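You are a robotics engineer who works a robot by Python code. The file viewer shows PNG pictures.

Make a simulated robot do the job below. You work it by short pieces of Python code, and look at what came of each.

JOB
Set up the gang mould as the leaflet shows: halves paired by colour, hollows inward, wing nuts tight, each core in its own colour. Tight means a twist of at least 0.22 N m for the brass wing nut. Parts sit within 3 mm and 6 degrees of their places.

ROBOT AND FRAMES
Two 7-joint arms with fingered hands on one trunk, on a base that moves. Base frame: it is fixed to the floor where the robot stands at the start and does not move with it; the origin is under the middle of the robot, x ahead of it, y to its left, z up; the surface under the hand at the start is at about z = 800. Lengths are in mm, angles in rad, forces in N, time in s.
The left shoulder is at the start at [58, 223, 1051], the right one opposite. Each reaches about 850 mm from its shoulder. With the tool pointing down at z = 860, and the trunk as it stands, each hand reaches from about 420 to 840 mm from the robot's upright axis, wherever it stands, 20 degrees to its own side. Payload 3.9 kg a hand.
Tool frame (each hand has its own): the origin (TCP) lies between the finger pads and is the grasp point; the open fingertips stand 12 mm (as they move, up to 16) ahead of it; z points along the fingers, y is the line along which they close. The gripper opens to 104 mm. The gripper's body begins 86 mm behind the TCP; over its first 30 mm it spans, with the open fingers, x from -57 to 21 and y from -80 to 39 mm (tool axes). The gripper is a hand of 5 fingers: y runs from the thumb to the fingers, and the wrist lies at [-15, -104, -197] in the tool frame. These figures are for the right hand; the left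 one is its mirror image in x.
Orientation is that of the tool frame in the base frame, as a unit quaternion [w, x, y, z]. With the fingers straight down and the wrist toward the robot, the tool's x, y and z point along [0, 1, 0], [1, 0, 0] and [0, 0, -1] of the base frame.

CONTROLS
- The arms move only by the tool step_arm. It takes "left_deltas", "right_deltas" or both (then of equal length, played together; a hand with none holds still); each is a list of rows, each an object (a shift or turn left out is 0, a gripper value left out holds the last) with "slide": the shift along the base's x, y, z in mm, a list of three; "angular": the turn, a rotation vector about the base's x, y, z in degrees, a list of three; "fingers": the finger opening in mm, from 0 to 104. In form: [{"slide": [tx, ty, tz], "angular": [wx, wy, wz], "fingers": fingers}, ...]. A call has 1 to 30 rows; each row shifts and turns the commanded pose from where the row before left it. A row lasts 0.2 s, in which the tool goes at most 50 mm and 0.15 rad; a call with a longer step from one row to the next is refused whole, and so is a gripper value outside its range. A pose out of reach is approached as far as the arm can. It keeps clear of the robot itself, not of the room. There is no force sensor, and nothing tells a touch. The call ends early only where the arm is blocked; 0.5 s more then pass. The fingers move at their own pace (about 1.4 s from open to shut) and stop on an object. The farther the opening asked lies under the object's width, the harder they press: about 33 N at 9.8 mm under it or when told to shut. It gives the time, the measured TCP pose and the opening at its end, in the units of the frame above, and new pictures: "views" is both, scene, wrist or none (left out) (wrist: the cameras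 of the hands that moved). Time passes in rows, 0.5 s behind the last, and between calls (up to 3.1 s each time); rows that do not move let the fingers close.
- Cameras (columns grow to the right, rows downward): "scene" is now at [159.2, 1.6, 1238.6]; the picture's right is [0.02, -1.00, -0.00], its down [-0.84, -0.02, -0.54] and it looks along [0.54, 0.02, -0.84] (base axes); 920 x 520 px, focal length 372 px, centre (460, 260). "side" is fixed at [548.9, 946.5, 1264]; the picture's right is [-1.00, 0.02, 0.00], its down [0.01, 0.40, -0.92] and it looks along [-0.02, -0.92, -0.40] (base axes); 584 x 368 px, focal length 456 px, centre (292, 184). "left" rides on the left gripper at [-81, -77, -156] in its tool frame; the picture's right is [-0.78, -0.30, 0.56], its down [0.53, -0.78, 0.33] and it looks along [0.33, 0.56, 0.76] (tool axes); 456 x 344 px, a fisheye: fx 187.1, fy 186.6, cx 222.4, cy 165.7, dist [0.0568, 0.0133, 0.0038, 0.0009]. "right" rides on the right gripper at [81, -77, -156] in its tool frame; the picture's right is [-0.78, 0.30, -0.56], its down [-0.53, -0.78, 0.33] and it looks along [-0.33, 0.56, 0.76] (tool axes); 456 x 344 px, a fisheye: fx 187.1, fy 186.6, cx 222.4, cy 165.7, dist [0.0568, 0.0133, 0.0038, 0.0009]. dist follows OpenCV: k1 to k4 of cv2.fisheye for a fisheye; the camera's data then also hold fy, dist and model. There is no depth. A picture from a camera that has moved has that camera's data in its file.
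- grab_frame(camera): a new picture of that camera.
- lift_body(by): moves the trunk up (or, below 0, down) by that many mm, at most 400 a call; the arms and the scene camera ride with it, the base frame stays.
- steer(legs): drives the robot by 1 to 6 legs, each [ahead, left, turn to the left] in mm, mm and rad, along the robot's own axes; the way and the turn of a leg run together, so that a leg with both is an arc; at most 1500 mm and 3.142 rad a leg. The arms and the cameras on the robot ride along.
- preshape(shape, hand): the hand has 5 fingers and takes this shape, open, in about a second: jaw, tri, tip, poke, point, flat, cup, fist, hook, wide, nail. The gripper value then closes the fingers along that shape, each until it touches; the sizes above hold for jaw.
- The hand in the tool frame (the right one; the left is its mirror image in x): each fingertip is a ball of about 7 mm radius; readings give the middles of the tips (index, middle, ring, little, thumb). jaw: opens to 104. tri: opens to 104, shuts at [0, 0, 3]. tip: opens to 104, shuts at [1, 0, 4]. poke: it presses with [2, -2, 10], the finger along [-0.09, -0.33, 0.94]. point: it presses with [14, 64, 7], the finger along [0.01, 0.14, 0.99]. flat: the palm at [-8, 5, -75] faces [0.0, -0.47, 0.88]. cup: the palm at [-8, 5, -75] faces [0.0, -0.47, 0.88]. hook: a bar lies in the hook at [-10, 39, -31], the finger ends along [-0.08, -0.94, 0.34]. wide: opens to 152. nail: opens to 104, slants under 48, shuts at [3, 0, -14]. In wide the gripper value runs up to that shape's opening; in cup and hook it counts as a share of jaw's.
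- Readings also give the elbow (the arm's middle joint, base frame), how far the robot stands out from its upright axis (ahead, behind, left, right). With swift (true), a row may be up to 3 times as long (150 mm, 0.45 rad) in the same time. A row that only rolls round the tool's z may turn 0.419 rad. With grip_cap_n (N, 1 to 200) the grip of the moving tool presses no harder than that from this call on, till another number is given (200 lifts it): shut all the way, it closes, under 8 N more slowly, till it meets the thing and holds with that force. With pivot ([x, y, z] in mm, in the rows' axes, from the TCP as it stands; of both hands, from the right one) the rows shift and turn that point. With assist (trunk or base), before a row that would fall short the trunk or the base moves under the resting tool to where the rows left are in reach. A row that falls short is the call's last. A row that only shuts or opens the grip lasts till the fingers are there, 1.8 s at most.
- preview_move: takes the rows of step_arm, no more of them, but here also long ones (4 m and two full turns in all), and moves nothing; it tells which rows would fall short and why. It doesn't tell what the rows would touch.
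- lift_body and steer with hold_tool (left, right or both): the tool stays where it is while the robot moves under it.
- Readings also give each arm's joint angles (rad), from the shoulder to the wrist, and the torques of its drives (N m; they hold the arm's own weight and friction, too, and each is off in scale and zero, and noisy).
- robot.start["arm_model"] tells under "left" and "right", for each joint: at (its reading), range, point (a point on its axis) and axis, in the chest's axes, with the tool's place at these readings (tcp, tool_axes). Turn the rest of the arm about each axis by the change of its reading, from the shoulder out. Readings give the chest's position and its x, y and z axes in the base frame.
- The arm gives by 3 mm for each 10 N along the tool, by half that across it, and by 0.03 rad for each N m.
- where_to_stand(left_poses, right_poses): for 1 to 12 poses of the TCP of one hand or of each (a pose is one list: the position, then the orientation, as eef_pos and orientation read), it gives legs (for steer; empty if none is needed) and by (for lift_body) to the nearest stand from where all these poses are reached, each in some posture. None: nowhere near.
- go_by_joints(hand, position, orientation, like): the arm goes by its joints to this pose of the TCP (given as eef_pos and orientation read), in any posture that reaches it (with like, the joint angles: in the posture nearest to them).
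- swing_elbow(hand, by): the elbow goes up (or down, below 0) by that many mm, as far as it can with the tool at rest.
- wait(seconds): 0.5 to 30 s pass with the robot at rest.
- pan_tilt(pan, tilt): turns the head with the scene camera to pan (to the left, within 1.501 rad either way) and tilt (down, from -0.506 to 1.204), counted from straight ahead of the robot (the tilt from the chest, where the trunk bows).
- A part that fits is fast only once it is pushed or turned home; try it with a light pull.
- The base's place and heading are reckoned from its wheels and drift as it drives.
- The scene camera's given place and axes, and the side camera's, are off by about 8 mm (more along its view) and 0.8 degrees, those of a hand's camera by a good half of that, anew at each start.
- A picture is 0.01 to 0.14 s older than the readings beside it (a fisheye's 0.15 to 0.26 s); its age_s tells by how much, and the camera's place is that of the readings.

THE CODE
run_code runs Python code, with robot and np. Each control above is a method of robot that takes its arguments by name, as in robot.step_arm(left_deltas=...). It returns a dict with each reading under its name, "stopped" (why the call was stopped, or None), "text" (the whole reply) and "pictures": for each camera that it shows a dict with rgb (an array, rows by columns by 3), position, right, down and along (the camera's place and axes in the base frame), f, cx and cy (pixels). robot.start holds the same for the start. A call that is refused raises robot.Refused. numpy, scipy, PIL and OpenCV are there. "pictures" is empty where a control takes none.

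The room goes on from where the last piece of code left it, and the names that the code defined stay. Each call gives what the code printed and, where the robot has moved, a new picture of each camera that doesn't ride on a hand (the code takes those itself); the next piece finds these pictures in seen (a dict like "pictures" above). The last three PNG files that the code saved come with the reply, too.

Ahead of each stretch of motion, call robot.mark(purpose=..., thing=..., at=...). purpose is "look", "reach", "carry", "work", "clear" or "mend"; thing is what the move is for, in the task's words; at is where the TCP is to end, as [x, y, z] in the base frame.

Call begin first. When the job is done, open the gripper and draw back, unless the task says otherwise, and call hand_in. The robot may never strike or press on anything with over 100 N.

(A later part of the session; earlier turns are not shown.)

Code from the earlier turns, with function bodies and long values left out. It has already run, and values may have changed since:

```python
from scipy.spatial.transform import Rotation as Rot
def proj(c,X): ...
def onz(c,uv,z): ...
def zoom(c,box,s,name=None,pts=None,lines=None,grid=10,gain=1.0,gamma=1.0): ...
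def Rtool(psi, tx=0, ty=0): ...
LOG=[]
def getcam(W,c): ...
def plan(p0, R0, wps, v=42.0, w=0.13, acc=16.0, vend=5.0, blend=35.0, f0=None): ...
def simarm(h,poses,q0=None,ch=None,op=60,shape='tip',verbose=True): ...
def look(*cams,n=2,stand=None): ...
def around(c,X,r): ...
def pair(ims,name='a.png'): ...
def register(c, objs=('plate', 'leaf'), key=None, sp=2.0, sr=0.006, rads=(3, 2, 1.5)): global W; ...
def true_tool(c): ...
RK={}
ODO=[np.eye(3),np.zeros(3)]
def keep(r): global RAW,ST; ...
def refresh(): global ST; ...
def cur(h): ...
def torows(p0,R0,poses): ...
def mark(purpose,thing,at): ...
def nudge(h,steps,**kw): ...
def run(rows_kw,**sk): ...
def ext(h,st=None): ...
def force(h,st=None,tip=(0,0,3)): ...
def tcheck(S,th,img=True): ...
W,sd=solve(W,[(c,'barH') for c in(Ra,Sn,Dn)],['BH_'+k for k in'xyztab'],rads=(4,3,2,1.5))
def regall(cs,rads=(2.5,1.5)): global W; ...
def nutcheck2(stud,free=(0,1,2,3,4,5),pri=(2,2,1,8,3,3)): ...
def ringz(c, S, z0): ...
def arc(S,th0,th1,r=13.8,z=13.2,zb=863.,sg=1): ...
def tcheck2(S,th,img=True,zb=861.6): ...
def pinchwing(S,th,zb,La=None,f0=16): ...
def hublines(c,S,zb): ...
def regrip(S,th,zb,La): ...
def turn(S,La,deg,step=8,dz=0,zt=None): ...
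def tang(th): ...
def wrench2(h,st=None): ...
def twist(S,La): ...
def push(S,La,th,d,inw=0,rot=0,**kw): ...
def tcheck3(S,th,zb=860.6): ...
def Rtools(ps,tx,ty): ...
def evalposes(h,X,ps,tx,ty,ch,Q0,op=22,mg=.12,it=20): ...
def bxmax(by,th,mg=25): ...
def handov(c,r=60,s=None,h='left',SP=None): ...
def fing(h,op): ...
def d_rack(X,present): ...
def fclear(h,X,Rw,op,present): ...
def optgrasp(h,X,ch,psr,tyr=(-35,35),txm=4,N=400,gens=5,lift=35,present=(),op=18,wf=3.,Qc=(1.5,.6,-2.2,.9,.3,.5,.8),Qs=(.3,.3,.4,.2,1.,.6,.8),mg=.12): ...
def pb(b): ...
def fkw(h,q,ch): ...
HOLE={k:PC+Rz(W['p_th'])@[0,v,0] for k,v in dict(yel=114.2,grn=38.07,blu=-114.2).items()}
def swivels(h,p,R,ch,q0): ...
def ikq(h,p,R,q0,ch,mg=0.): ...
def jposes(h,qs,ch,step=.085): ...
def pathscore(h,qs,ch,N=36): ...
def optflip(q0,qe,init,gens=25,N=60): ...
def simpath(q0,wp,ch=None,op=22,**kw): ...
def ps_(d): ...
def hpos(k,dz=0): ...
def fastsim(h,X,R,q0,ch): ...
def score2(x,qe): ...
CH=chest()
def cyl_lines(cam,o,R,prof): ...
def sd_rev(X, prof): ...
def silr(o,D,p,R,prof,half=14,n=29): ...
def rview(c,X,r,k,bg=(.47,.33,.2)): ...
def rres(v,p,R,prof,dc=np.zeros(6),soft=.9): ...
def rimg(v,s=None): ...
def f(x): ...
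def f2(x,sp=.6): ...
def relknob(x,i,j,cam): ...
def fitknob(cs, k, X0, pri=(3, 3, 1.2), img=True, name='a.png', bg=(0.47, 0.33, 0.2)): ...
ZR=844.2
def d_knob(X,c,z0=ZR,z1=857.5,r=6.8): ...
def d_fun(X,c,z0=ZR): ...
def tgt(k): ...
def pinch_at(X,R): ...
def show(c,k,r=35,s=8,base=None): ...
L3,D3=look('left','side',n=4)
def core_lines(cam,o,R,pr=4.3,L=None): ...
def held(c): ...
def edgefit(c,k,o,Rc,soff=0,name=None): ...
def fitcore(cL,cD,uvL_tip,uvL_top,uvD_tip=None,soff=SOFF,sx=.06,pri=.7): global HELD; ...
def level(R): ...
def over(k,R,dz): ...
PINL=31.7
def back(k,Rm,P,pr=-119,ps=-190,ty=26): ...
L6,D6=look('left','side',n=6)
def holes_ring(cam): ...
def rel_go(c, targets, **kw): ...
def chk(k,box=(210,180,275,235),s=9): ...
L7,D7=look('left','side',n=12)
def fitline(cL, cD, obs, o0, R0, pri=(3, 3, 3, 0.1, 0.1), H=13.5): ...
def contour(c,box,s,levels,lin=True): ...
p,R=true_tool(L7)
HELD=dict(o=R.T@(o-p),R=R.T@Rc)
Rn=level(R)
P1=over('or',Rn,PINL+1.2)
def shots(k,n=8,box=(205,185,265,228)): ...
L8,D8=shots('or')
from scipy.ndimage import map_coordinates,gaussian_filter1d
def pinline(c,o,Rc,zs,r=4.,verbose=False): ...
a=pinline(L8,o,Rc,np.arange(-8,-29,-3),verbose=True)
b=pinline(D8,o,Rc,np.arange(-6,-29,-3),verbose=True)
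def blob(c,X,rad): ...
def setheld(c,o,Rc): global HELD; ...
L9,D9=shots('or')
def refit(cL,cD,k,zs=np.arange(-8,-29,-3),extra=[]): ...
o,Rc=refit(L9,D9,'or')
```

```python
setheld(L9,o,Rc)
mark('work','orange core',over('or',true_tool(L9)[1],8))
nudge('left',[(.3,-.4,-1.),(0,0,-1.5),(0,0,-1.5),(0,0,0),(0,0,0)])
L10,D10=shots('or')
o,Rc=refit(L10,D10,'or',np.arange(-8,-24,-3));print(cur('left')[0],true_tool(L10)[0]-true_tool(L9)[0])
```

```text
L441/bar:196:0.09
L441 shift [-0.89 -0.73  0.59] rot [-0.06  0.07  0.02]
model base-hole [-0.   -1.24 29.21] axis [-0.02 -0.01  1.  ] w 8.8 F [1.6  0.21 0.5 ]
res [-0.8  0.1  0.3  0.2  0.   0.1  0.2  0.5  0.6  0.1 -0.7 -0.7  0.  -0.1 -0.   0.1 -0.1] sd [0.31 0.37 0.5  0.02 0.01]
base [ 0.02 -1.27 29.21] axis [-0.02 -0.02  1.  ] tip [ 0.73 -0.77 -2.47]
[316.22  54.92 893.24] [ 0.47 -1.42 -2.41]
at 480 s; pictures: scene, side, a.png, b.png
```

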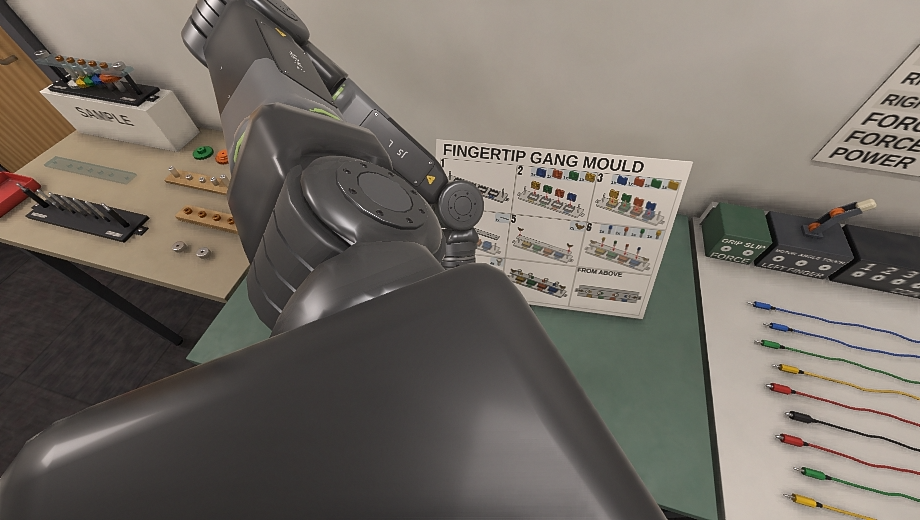

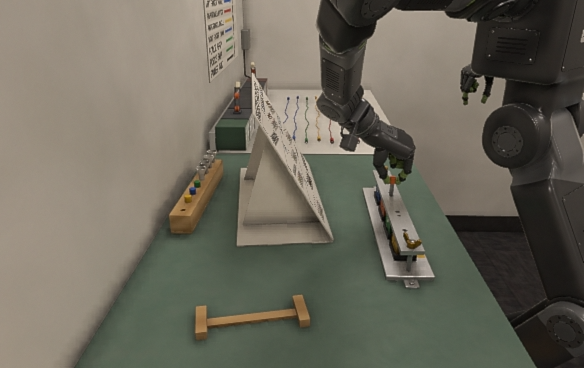

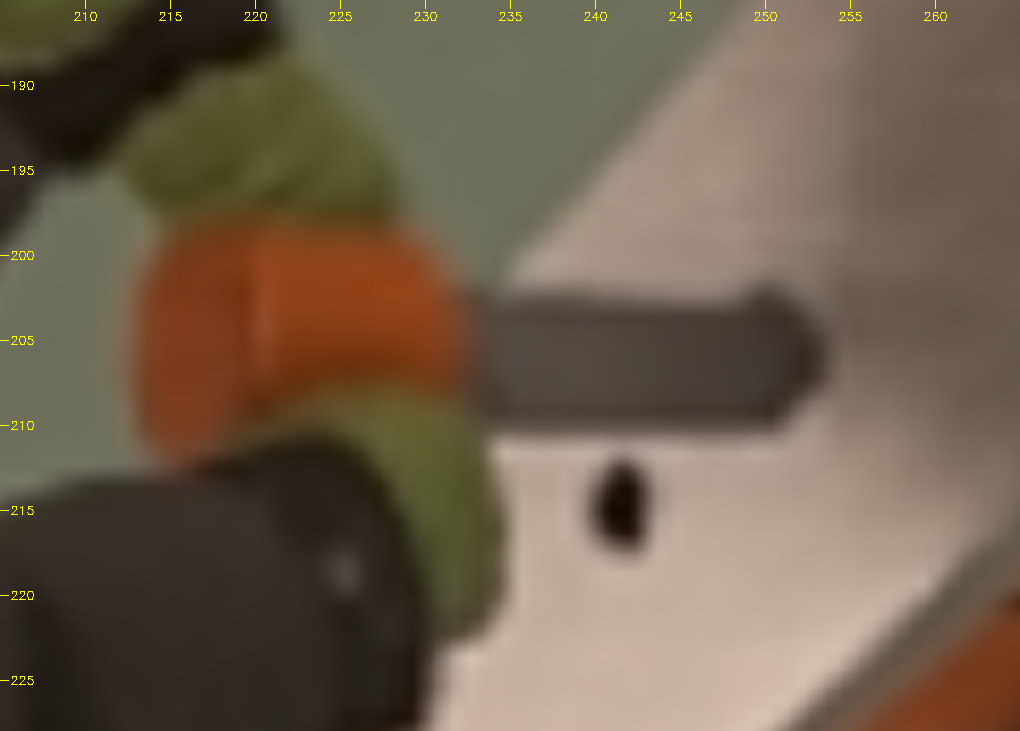

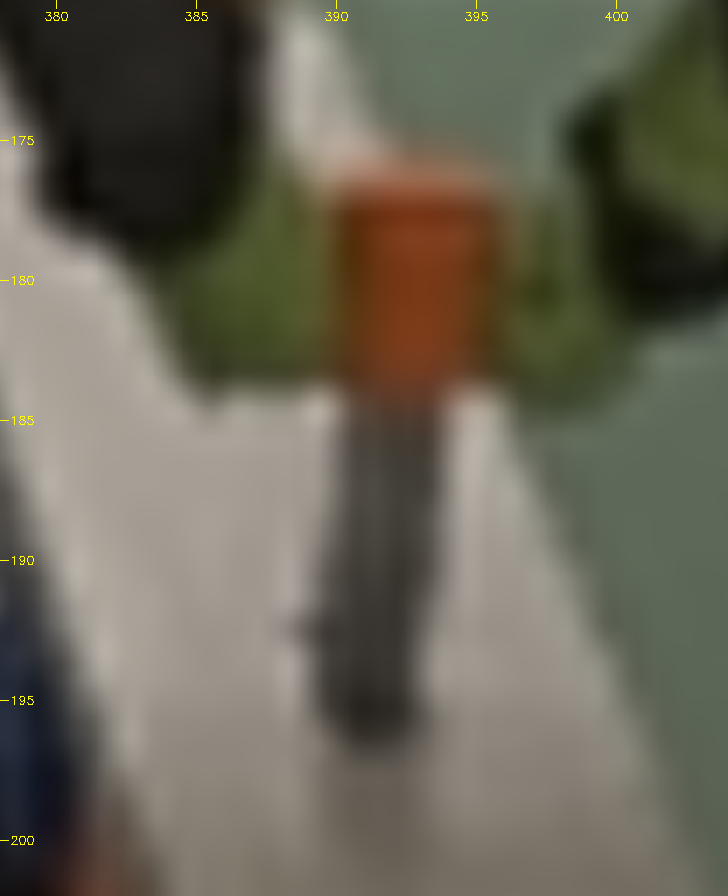

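```python
setheld(L10,o,Rc)
nudge('left',[(-.4,.6,-1.),(0,0,-2),(0,0,-2),(0,0,0),(0,0,0)])
L11,D11=shots('or')
o,Rc=refit(L11,D11,'or',np.arange(-8,-20,-2));print(cur('left')[0],true_tool(L11)[0]-true_tool(L10)[0])
```

```text
L443/bar:180:0.09
L443 shift [ 0.06 -0.16  0.73] rot [-0.13  0.01 -0.05]
model base-hole [-0.3  -0.08 22.91] axis [-0.02 -0.02  1.  ] w 8.8 F [1.82 0.61 1.34]
res [ 0.2  0.2 -0.3 -0.5 -0.3  0.1  0.2  0.4  0.5  0.4 -0.2 -0.3 -0.3 -0.4 -0.  -0.4 -0.2] sd [0.31 0.37 0.5  0.02 0.02]
base [-0.46 -0.34 22.91] axis [-0.03 -0.01  1.  ] tip [ 0.4  -0.08 -8.78]
[315.12  55.53 886.85] [-0.33  1.19 -6.3 ]
at 482 s; pictures: scene, side, a.png, b.png
```

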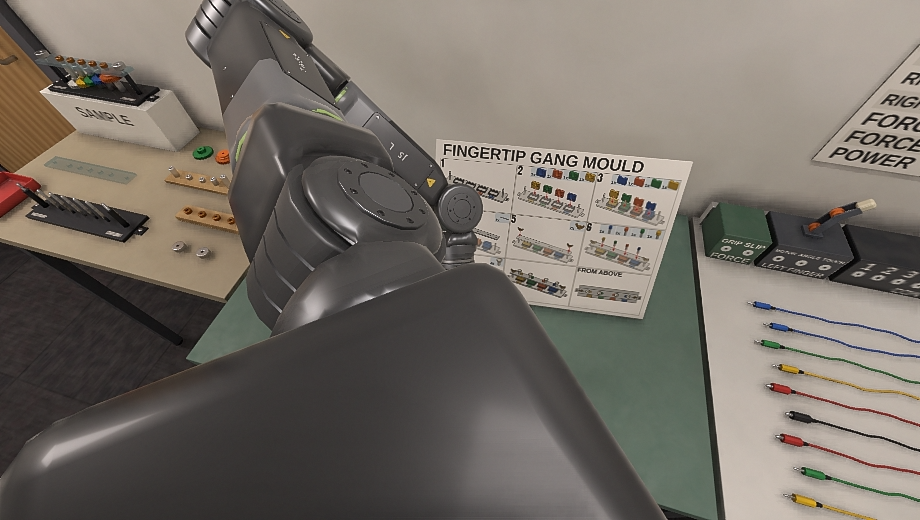

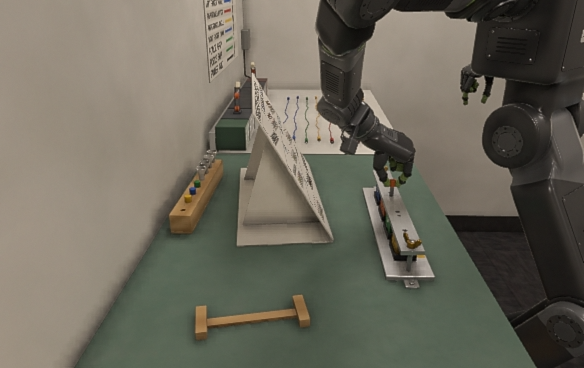

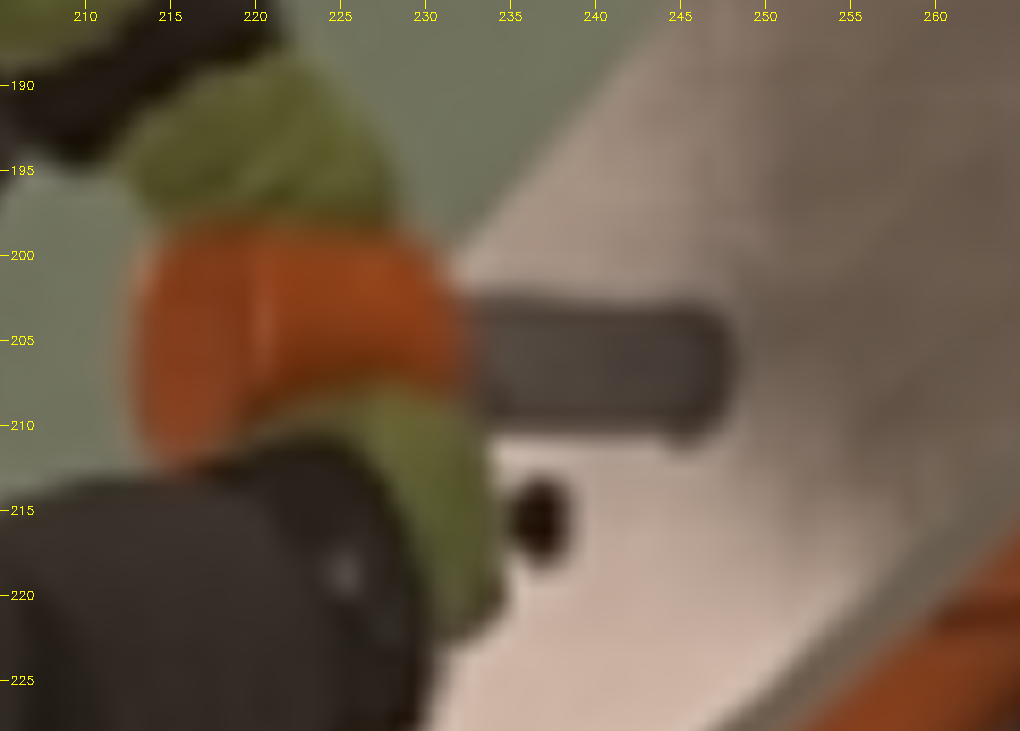

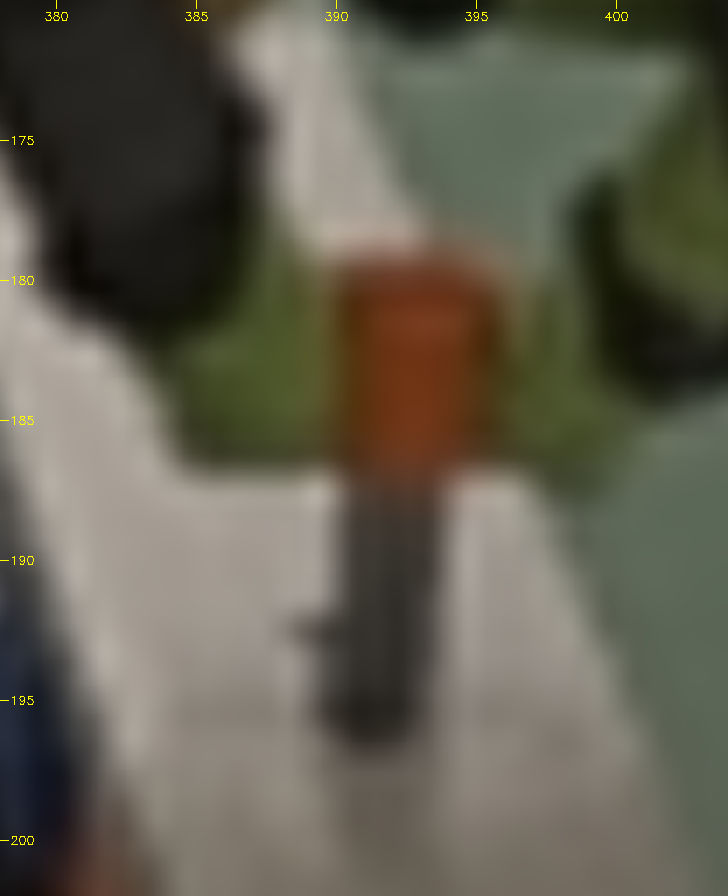

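```python
setheld(L11,o,Rc);p,R=true_tool(L11);Rn=level(R);P1=over('or',Rn,7.5);print(P1-p)
rel_go(L11,[(P1,Rn)],v=5,acc=4,vend=2.5,rest=1)
L12,D12=shots('or')
```

```text
[  0.57   0.38 -15.37]
left at [315.89  56.91 873.91] err [0.4  1.3  1.51] w 8.6 q [0.883, 1.646, -1.841, 2.178, -1.049, 0.829, 0.576] elb [457.6, 303.2, 1272.1] t 482.9
L445/bar:153:0.12
L445 shift [-0.6  -1.24 -0.5 ] rot [-0.04 -0.01  0.06]
model base-hole [-0.08 -0.13  8.57] axis [0. 0. 1.] w 8.6 F [ 1.07 -0.05 -0.67]
at 483 s; pictures: scene, side, a.png, b.png
```

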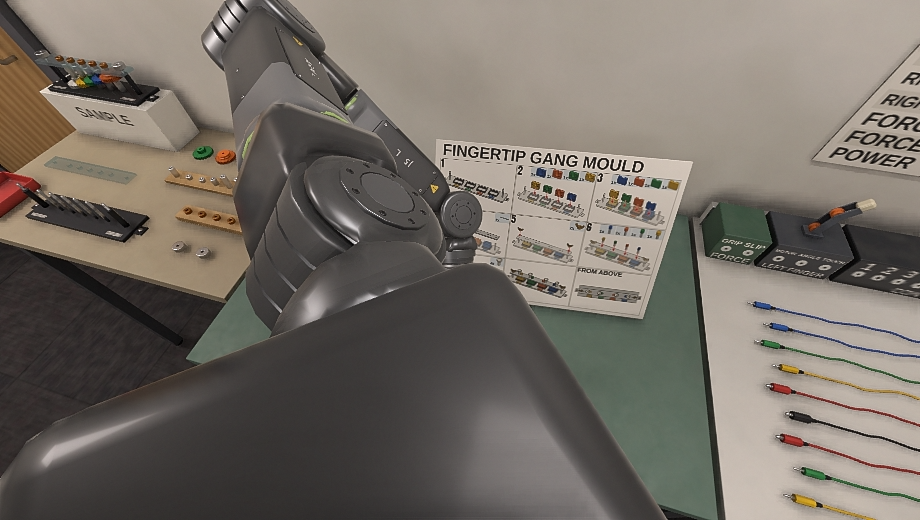

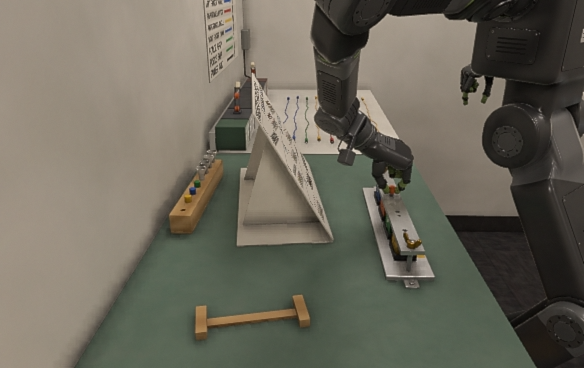

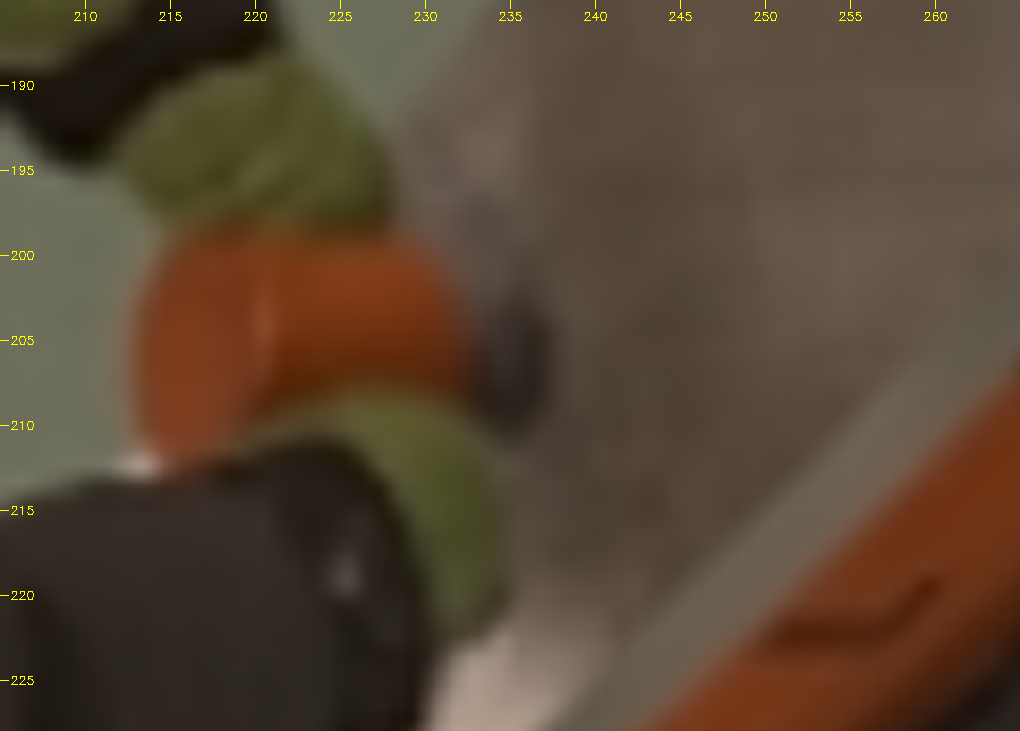

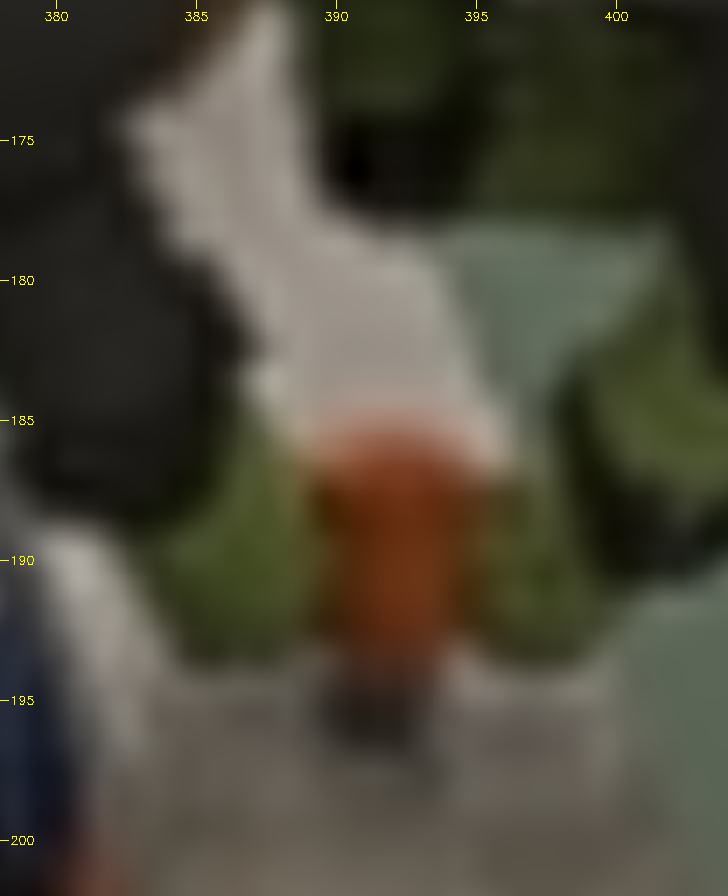

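```python
nudge('left',[(0,0,-2.5),(0,0,0)]);print(force('left'),cur('left')[0])
mark('clear','orange core',cur('left')[0])
keep(robot.step_arm(left_deltas=[{'fingers':21.},{'slide':[0.,0.,0.]}]))
L13,D13=look('left','side',n=6);register(L13,objs=('bar',),sp=1.5,sr=.004)
def seatpic(cL,cD,k):
    pr=[(0,7),(13.5,7)] if k[0]!='f' else [(0,6),(17,6),(30.5,12)]
    bx=around(cL,HOLE[k]+[0,0,10],26);a=[zoom(cL,bx,10,gamma=.8),zoom(cL,bx,10,gamma=.8,lines=cyl_lines(getcam(W,cL),HOLE[k],np.eye(3),pr))];pair(a)
    bx=around(cD,HOLE[k]+[0,0,10],16);pair([zoom(cD,bx,16),zoom(cD,bx,16,lines=cyl_lines(getcam(W,cD),HOLE[k],np.eye(3),pr))],'b.png')
seatpic(L13,D13,'or');print(ST['left_width'],force('left'))
```

```text
[ 1.42 -0.19 -2.39] [313.86  56.28 870.25]
L447/bar:139:0.13
L447 shift [ 0.69 -0.7  -0.32] rot [-0.11 -0.05  0.03]
19.2 [ 0.02 -0.91 -3.4 ]
at 485 s; pictures: scene, side, a.png, b.png
```

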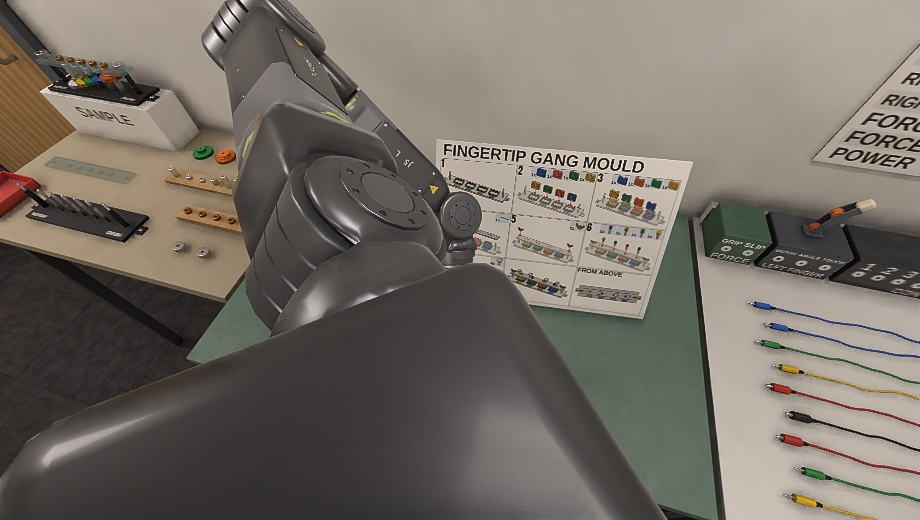

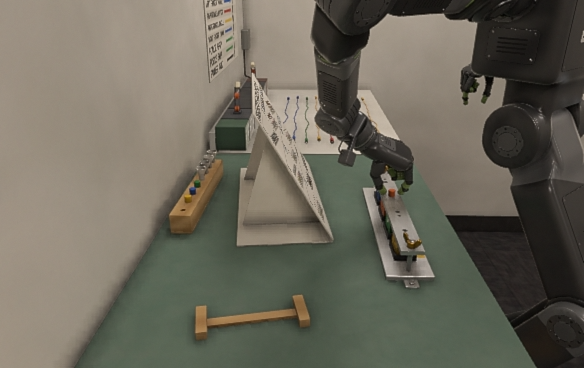

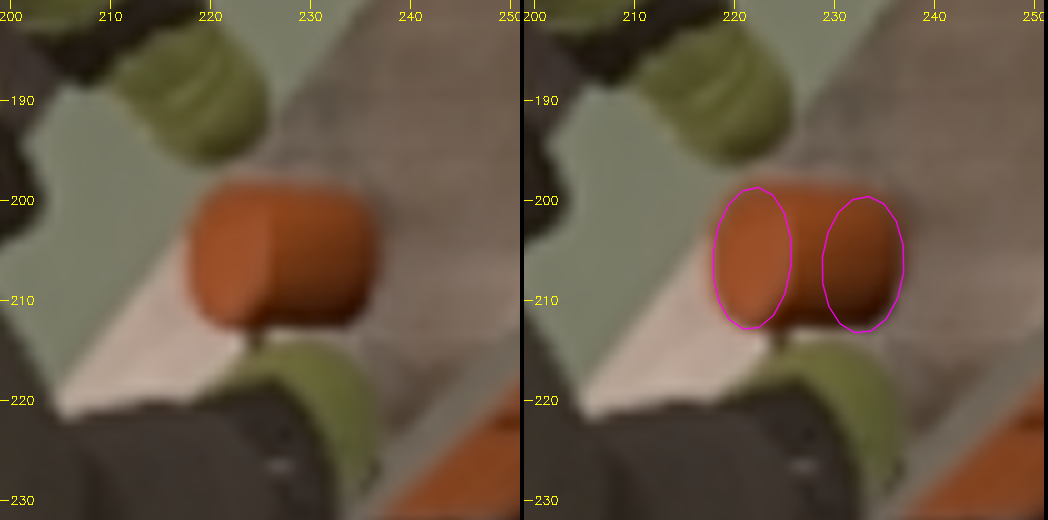

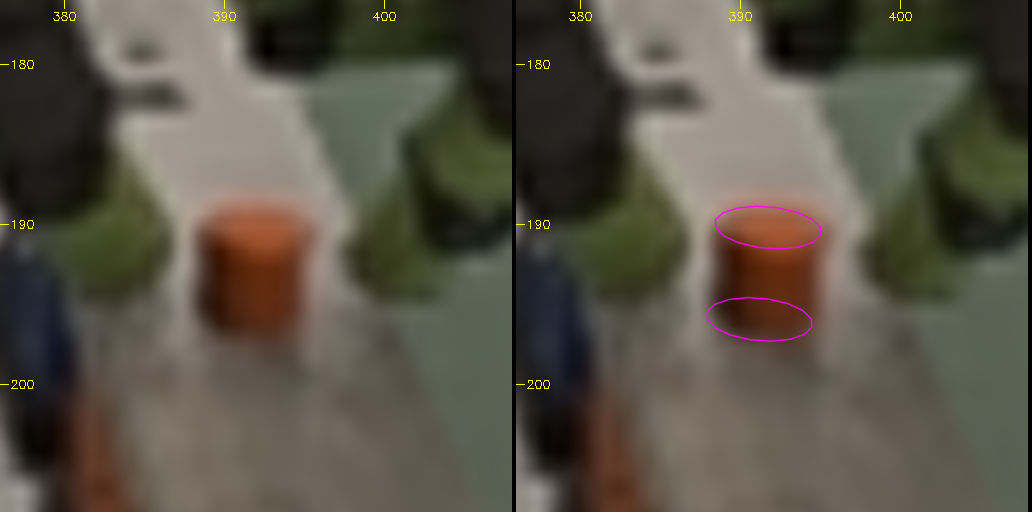

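```python
order_left=['yel','blu','grn','f0','f1','f2','f3']
def outward(k,Rg,p0,R0,dzh=22,op=21,pr=None):
    ty=26;R=lambda s:Rtool(s,0,ty);pr=pr or -119;Pg=pinch_at(tgt(k),Rg)+[0,0,2.]
    wp=[(p0+[0,0,38],R0,op),(p0+[14,20,62],R0,op),((500,262,942),R((pr-190)/2-5),op),((680,262,928),R(pr-6),op),((735,135,915),R(pr),op)]
    if k!='or' and k!='yel':wp.append((np.r_[Pg[0]-4,Pg[1]+45,912 if k[0]!='f' else 925],Rg,op))
    wp+=[(Pg+[0,0,dzh+22],Rg,op),(Pg+[0,0,dzh],Rg,op)]
    return wp,Pg
q0=np.array(ST['left_joint angles']);p0,R0=cur('left')
for ps,ty in((-119,26),(-121,24),(-124,24),(-116,26)):
    Rg=Rtool(ps,0,ty);wp,Pg=outward('yel',Rg,p0,R0);d=simpath(q0,wp);d2=simpath(d['q'],[(Pg,Rg)]);print(ps,ty,ps_(d));print('    ',ps_(d2),fclear('left',tgt('yel'),Rg[None],21,order_left[1:]))
```

```text
-119 26 n 24 err 0.0 arm 37 leaf 59 wall 29 self 184 margin 0.25(j4) q [ 1.21  1.37 -2.01  0.92 -0.09  0.91  0.59]
     n 2 err 0.0 arm 22 leaf 81 wall 29 self 195 margin 0.56(j3) q [ 1.13  1.31 -2.01  0.85  0.    0.92  0.52] [13.55]
-121 24 n 24 err 0.0 arm 38 leaf 59 wall 19 self 184 margin 0.25(j4) q [ 1.21  1.33 -2.01  0.85 -0.12  0.98  0.61]
     n 2 err 0.0 arm 24 leaf 85 wall 19 self 193 margin 0.56(j3) q [ 1.12  1.28 -2.    0.77 -0.03  0.99  0.55] [14.05]
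-124 24 n 24 err 0.0 arm 39 leaf 59 wall 12 self 184 margin 0.25(j4) q [ 1.2   1.31 -2.01  0.79 -0.12  1.05  0.57]
     n 2 err 0.0 arm 25 leaf 84 wall 12 self 191 margin 0.56(j3) q [ 1.11  1.25 -2.    0.71 -0.04  1.06  0.52] [15.04]
-116 26 n 24 err 0.0 arm 36 leaf 57 wall 30 self 184 margin 0.25(j4) q [ 1.22  1.39 -2.01  0.97 -0.1   0.84  0.63]
     n 2 err 0.0 arm 21 leaf 74 wall 30 self 196 margin 0.56(j3) q [ 1.14  1.34 -2.01  0.9   0.    0.85  0.55] [12.57]
at 485 s; pictures: none, as the robot has not moved
```

```python
S=[s for s in LOG if s.get('time_s',0)>440 and 'left_joint angles' in s]
prev=None
for s in S:
    q=np.array(s['left_joint angles']);p,R,pw=fkw('left',q,CH)
    if prev is not None:
        ps=plan(*fkw('left',prev,CH)[:2],[(p,R)]);qq=simarm('left',ps,q0=prev,ch=CH,verbose=False)[-1][0];print(s['time_s'],p.round(),q,'dq',(q-qq).round(3))
    prev=q
```

```text
442.6 [357. -70. 978.] [ 0.76  1.07 -0.95  2.1   1.85 -1.76 -1.68] dq [ 0. -0. -0.  0.  0.  0.  0.]
447.8 [614. 377. 954.] [ 0.63  2.09 -1.81  1.99  0.13 -0.64  0.25] dq [-0.53 -0.11  0.23  0.   -0.21  0.08  0.51]
451.5 [690. 235. 916.] [ 1.5   1.78 -2.26  1.01 -0.23  1.15  0.43] dq [ 0.92  0.07 -0.58  0.   -0.4   0.01  0.2 ]
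454.1 [752.  88. 887.] [ 1.3   1.41 -2.17  0.87 -0.    1.    0.51] dq [-0.13  0.02  0.2   0.   -0.09 -0.    0.04]
455.4 [749.  92. 863.] [ 1.2   1.37 -2.16  0.83  0.1   0.99  0.44] dq [-0.01  0.    0.01  0.   -0.01 -0.    0.  ]
456.0 [749.  91. 862.] [ 1.19  1.36 -2.15  0.83  0.1   0.99  0.43] dq [-0.  0.  0.  0. -0. -0.  0.]
457.5 [749.  91. 862.] [ 1.19  1.36 -2.15  0.83  0.1   0.99  0.43] dq [ 0.  0. -0.  0. -0. -0.  0.]
459.6 [749.  92. 907.] [ 1.37  1.48 -2.12  0.96 -0.15  0.98  0.6 ] dq [-0.02  0.    0.02  0.   -0.01  0.    0.  ]
465.2 [754.  85. 860.] [ 1.15  1.34 -2.12  0.79  0.12  1.    0.43] dq [-0.01  0.    0.02  0.   -0.01 -0.    0.01]
466.3 [754.  88. 858.] [ 1.13  1.34 -2.11  0.78  0.14  1.01  0.42] dq [ 0.  0.  0.  0. -0. -0.  0.]
467.2 [753.  87. 860.] [ 1.15  1.34 -2.11  0.79  0.12  1.    0.43] dq [-0.  0.  0.  0. -0. -0.  0.]
468.0 [753.  88. 860.] [ 1.15  1.35 -2.11  0.79  0.12  1.    0.43] dq [ 0.  0.  0.  0. -0. -0.  0.]
469.5 [753.  87. 908.] [ 1.34  1.47 -2.09  0.94 -0.14  0.98  0.6 ] dq [-0.02  0.    0.02  0.   -0.01 -0.    0.  ]
475.1 [316.  57. 920.] [ 0.94  1.8  -1.8   2.32 -1.09  0.87  0.61] dq [-0.25 -0.02  0.21  0.    0.05 -0.06 -0.04]
476.6 [317.  58. 898.] [ 0.91  1.75 -1.83  2.27 -1.11  0.81  0.58] dq [-0.01 -0.    0.01  0.    0.   -0.   -0.  ]
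477.9 [316.  55. 901.] [ 0.92  1.71 -1.8   2.26 -1.1   0.87  0.67] dq [-0. -0.  0.  0.  0. -0. -0.]
478.6 [314.  56. 900.] [ 0.92  1.71 -1.8   2.26 -1.1   0.87  0.67] dq [ 0.  0. -0.  0. -0. -0.  0.]
479.7 [316.  55. 897.] [ 0.91  1.7  -1.81  2.25 -1.11  0.86  0.67] dq [-0. -0.  0.  0. -0. -0.  0.]
480.8 [315.  56. 891.] [ 0.9   1.69 -1.81  2.24 -1.11  0.85  0.65] dq [-0. -0.  0.  0.  0. -0. -0.]
482.9 [315.  56. 876.] [ 0.88  1.65 -1.84  2.18 -1.05  0.83  0.58] dq [-0.01 -0.    0.    0.    0.   -0.   -0.  ]
484.3 [314.  56. 874.] [ 0.88  1.64 -1.84  2.17 -1.05  0.82  0.57] dq [-0. -0.  0.  0. -0. -0.  0.]
485.4 [316.  56. 874.] [ 0.88  1.65 -1.84  2.18 -1.06  0.82  0.58] dq [-0. -0.  0.  0. -0. -0.  0.]
at 485 s; pictures: none, as the robot has not moved
```

```python
import time
qr=np.array(L3['st']['left_joint angles'])
for k in order_left:
    for ps,ty in((-119,26),(-121,25)):
        Rg=Rtool(ps,0,ty);Pg=pinch_at(tgt(k),Rg)+[0,0,2];d=simpath(qr,[(Pg+[0,0,40],Rg),(Pg,Rg)]);sw=swivels('left',Pg+[0,0,5],Rg,CH,d['q'])
        print(k,ps,ty,'wall %.0f leaf %.0f'%(d['wall'],d['leaf']),'q4 %.2f'%d['q'][3],[('%.2f'%a[0][2],round(a[2])) for a in sw if a[0][2]<-1.9][::2])
t=time.time();simpath(q0,wp);print(time.time()-t)
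```

```text
yel -119 26 wall 29 leaf 72 q4 0.85 [('-2.49', 29), ('-2.35', 28), ('-2.20', 26), ('-1.97', 25)]
yel -121 25 wall 21 leaf 76 q4 0.79 [('-2.50', 30), ('-2.35', 29), ('-2.20', 28), ('-1.97', 26)]
blu -119 26 wall 29 leaf 63 q4 0.90 [('-2.55', 26), ('-2.41', 24), ('-2.26', 22), ('-2.04', 18)]
blu -121 25 wall 22 leaf 66 q4 0.85 [('-2.56', 29), ('-2.42', 27), ('-2.27', 25), ('-2.05', 21)]
grn -119 26 wall 30 leaf 39 q4 0.93 [('-2.53', 25), ('-2.40', 23), ('-2.26', 20), ('-2.04', 17)]
grn -121 25 wall 23 leaf 46 q4 0.88 [('-2.54', 28), ('-2.41', 26), ('-2.27', 23), ('-2.05', 20), ('-1.90', 17)]
f0 -119 26 wall 31 leaf 39 q4 0.99 [('-2.53', 37), ('-2.40', 34), ('-2.27', 31), ('-2.06', 27), ('-1.92', 24)]
f0 -121 25 wall 23 leaf 45 q4 0.94 [('-2.54', 37), ('-2.41', 37), ('-2.27', 34), ('-2.06', 30), ('-1.92', 27)]
f1 -119 26 wall 31 leaf 39 q4 0.97 [('-2.51', 30), ('-2.39', 30), ('-2.27', 30), ('-2.07', 25), ('-1.93', 22)]
f1 -121 25 wall 24 leaf 43 q4 0.92 [('-2.53', 27), ('-2.40', 26), ('-2.27', 26), ('-2.07', 26), ('-1.93', 25)]
f2 -119 26 wall 31 leaf 34 q4 0.93 [('-2.56', 30), ('-2.45', 29), ('-2.33', 26), ('-2.21', 24), ('-2.02', 21)]
f2 -121 25 wall 25 leaf 38 q4 0.88 [('-2.52', 31), ('-2.40', 27), ('-2.27', 23), ('-2.08', 19), ('-1.95', 17)]
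f3 -119 26 wall 31 leaf 29 q4 0.86 [('-2.56', 25), ('-2.44', 24), ('-2.33', 23), ('-2.21', 22), ('-2.03', 18), ('-1.90', 14)]
f3 -121 25 wall 25 leaf 33 q4 0.81 [('-2.51', 28), ('-2.40', 27), ('-2.27', 25), ('-2.09', 21), ('-1.96', 18)]
0.30425524711608887
at 485 s; pictures: none, as the robot has not moved
```

```python
def outward(k,Rg,p0,R0,x=(-159,-125,26,26,262,262),dzh=22,op=21):
    Pg=pinch_at(tgt(k),Rg)+[0,0,2.];zt=912 if k[0]!='f' else 925
    wp=[(p0+[0,0,38],R0,op),(p0+[14,20,62],R0,op),((500,x[4],942),Rtool(x[0],0,x[2]),op),((680,x[5],928),Rtool(x[1],0,x[3]),op),((735,135,915),Rg,op)]
    if k!='yel':wp.append((np.r_[Pg[0]-3,Pg[1]+40,zt],Rg,op))
    wp+=[(Pg+[0,0,dzh+22],Rg,op),(Pg+[0,0,dzh],Rg,op)]
    return wp,Pg
Rg=Rtool(-119.5,0,26)
for x in[(-159,-125,26,26,262,262),(-175,-125,26,26,262,262),(-145,-125,26,26,262,262),(-159,-140,26,26,262,262),(-159,-115,26,26,262,262),(-159,-125,14,26,262,262),(-159,-125,26,14,262,262),(-159,-125,26,26,235,262),(-159,-125,26,26,262,235),(-159,-125,36,36,262,262)]:
    wp,Pg=outward('yel',Rg,p0,R0,x);print(x,ps_(simpath(q0,wp)))
```

```text
(-159, -125, 26, 26, 262, 262) n 24 err 0.0 arm 37 leaf 59 wall 28 self 184 margin 0.25(j4) q [ 1.22  1.37 -2.02  0.91 -0.09  0.92  0.58]
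(-175, -125, 26, 26, 262, 262) n 25 err 0.0 arm 36 leaf 59 wall 28 self 189 margin 0.25(j4) q [ 1.18  1.37 -1.96  0.91 -0.12  0.92  0.59]
(-145, -125, 26, 26, 262, 262) n 24 err 0.0 arm 37 leaf 59 wall 28 self 179 margin 0.25(j4) q [ 1.24  1.36 -2.06  0.91 -0.07  0.92  0.57]
(-159, -140, 26, 26, 262, 262) n 24 err 0.0 arm 37 leaf 59 wall 28 self 184 margin 0.25(j4) q [ 1.23  1.36 -2.04  0.91 -0.08  0.92  0.58]
(-159, -115, 26, 26, 262, 262) n 25 err 0.0 arm 36 leaf 59 wall 28 self 184 margin 0.25(j4) q [ 1.2   1.37 -2.    0.91 -0.1   0.92  0.59]
(-159, -125, 14, 26, 262, 262) n 25 err 0.0 arm 37 leaf 52 wall 28 self 187 margin 0.25(j4) q [ 1.21  1.37 -2.    0.91 -0.1   0.92  0.59]
(-159, -125, 26, 14, 262, 262) n 25 err 0.0 arm 36 leaf 57 wall 28 self 184 margin 0.25(j4) q [ 1.14  1.37 -1.91  0.91 -0.14  0.92  0.6 ]
(-159, -125, 26, 26, 235, 262) n 24 err 0.0 arm 37 leaf 42 wall 28 self 186 margin 0.25(j4) q [ 1.21  1.37 -2.01  0.91 -0.1   0.92  0.58]
(-159, -125, 26, 26, 262, 235) n 24 err 0.0 arm 36 leaf 49 wall 28 self 184 margin 0.25(j4) q [ 1.19  1.37 -1.98  0.91 -0.11  0.92  0.59]
(-159, -125, 36, 36, 262, 262) n 25 err 0.0 arm 37 leaf 62 wall 28 self 182 margin 0.25(j4) q [ 1.28  1.36 -2.1   0.91 -0.05  0.91  0.56]
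at 485 s; pictures: none, as the robot has not moved
```

```python
CMD=[p0-[0,0,.5],R0.copy()]
def step(rows,**kw):
    for i in range(0,len(rows),30):
        rr=rows[i:i+30];run({'left_deltas':rr},**kw)
        for d in rr:
            CMD[0]=CMD[0]+ODO[0]@np.array(d.get('slide',[0,0,0.]));CMD[1]=Rot.from_rotvec(ODO[0]@np.radians(d.get('angular',[0,0,0.]))).as_matrix()@CMD[1]
Z={'slide':[0.,0.,0.]}
def mv(wps,rest=2,cap=None,**kw):
    ps=plan(CMD[0],CMD[1],wps,**kw);step(torows(CMD[0],CMD[1],ps)+[Z]*rest,**({} if cap is None else dict(grip_cap_n=cap)))
    p,R=cur('left');print('at',p,'read-cmd',p-CMD[0],np.degrees(Rot.from_matrix(R@CMD[1].T).as_rotvec()),'w',ST['left_width'],'F',force('left').round(1),'q',ST['left_joint angles'],'t',ST['time_s'])
XO=(-148,-132,28,33,262,262)
wp,Pg=outward('yel',Rg,p0,R0,XO);Pg[2]=856.3;wp=wp+[(Pg,Rg,21)]
d=simpath(q0,wp);print(ps_(d),Pg)
assert d['arm']>18 and d['leaf']>25 and d['wall']>18
mark('reach','yellow core',Pg)
mv(wp[:-1],f0=21,v=42,vend=8,rest=1)
Lh,Dh=look('left','side',n=4);pair(show(Lh,'yel'));zoom(Dh,(160,160,215,215),14,'b.png')
```

```text
n 25 err 0.0 arm 24 leaf 61 wall 28 self 179 margin 0.25(j4) q [ 1.21  1.3  -2.14  0.84  0.07  0.93  0.48] [751.1   46.33 856.3 ]
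at [750.47  45.89 878.15] read-cmd [-0.62 -0.45  0.65] [-0.26  0.12 -0.33] w 18.2 F [0.4 0.8 0.1] q [1.288, 1.358, -2.129, 0.908, -0.03, 0.923, 0.55] t 491.4
at 491 s; pictures: scene, side, a.png, b.png
```

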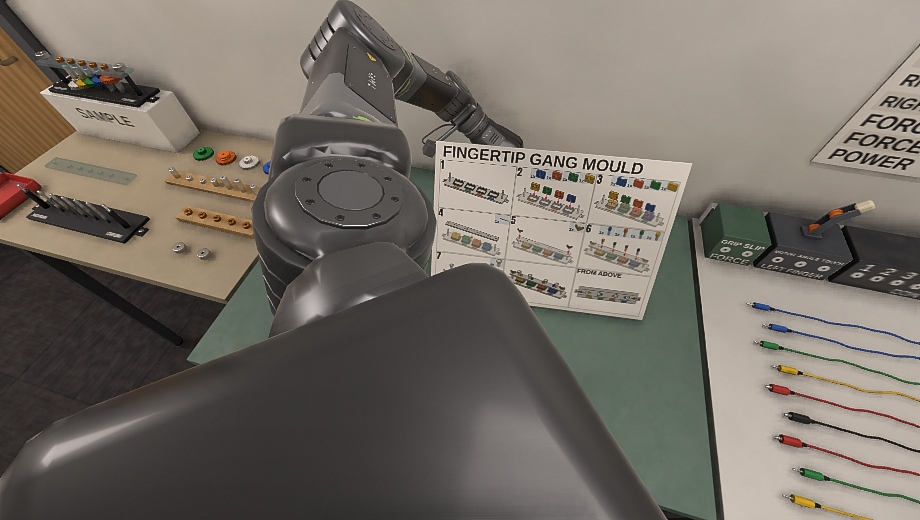

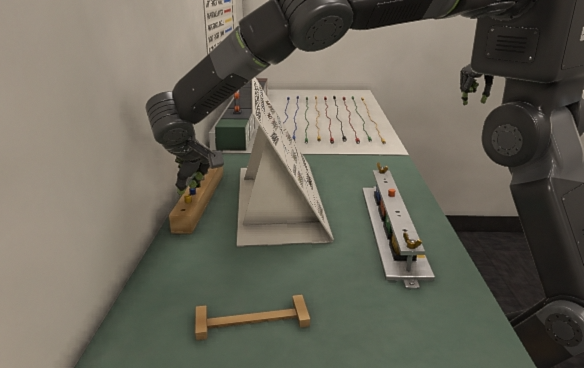

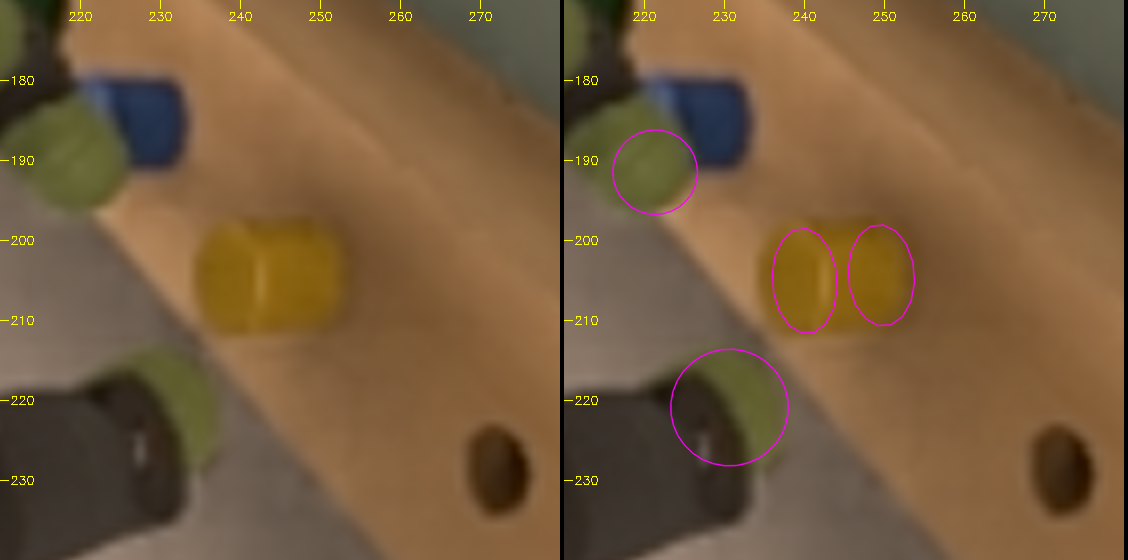

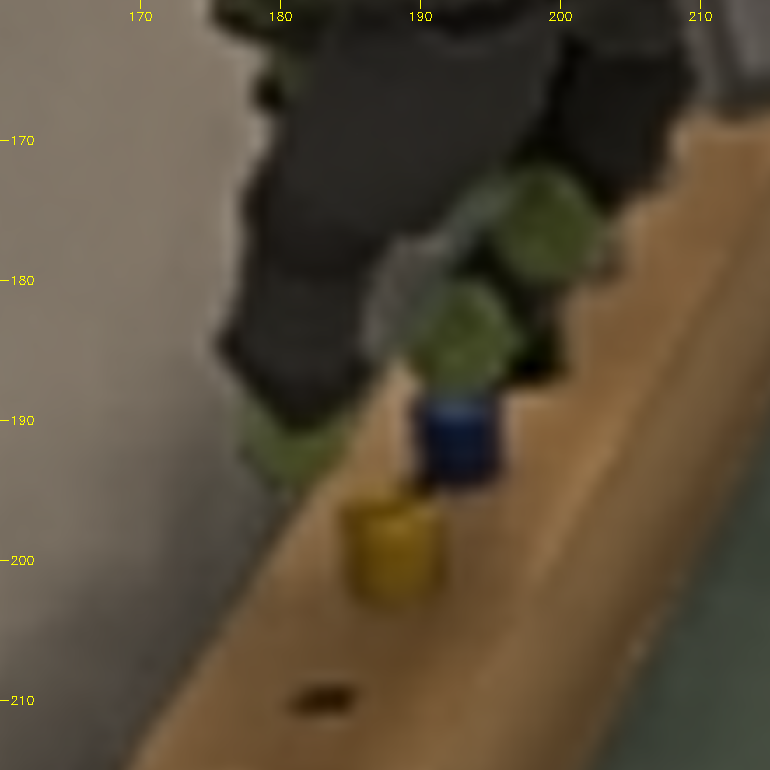

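```python
Lh=look('left',n=6);pair(show(Lh,'yel'));cam=getcam(W,Lh)
X=RK['or']*[1,1,0]+[0,0,ZR];e=blob(Lh,X,(7,8));print('hole px err',e,onz(cam,proj(cam,X)[0]+e,ZR),cur('left')[0]-CMD[0])
print(onz(cam,(238.6,204.8),857.5))
```

```text
hole px err [-0.76  0.75] [755.98  86.34 844.2 ] [-0.62 -0.45  0.65]
[752.79  43.81 857.5 ]
at 491 s; pictures: a.png
```

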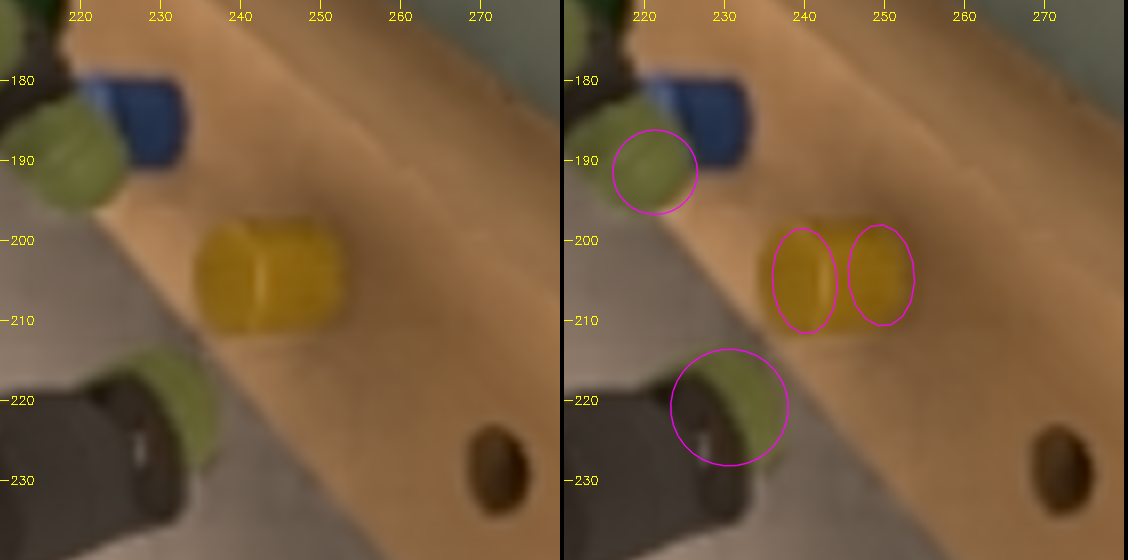

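```python
RK['yel'][:2]=(752.8,44.9);Pg=np.array([752.2,45.5,856.3])
mark('reach','yellow core',Pg)
mv([(Pg+[0,0,12],Rg,21),(Pg,Rg,21)],f0=21,v=12,acc=8,vend=3,rest=1)
La=look('left',n=4)
step([{'fingers':0.},Z],grip_cap_n=10);print(ST['left_width'],force('left'),ST['left_fingertips'][0],ST['left_fingertips'][4])
Lg2,Dg2=look('left','side',n=4);pair([show(La,'yel')[1],show(Lg2,'yel')[1]]);zoom(Dg2,(165,170,215,215),14,'b.png')
```

```text
at [752.16  44.44 856.38] read-cmd [-0.04 -1.06  0.08] [-0.23  0.18 -0.33] w 18.2 F [0.2 0.9 0.1] q [1.19, 1.3, -2.108, 0.831, 0.063, 0.939, 0.489] t 492.3
8.8 [-1.23  0.41  0.37] [-1.3, 10.3, 3.8] [1.0, -13.0, 2.3]
at 494 s; pictures: scene, side, a.png, b.png
```

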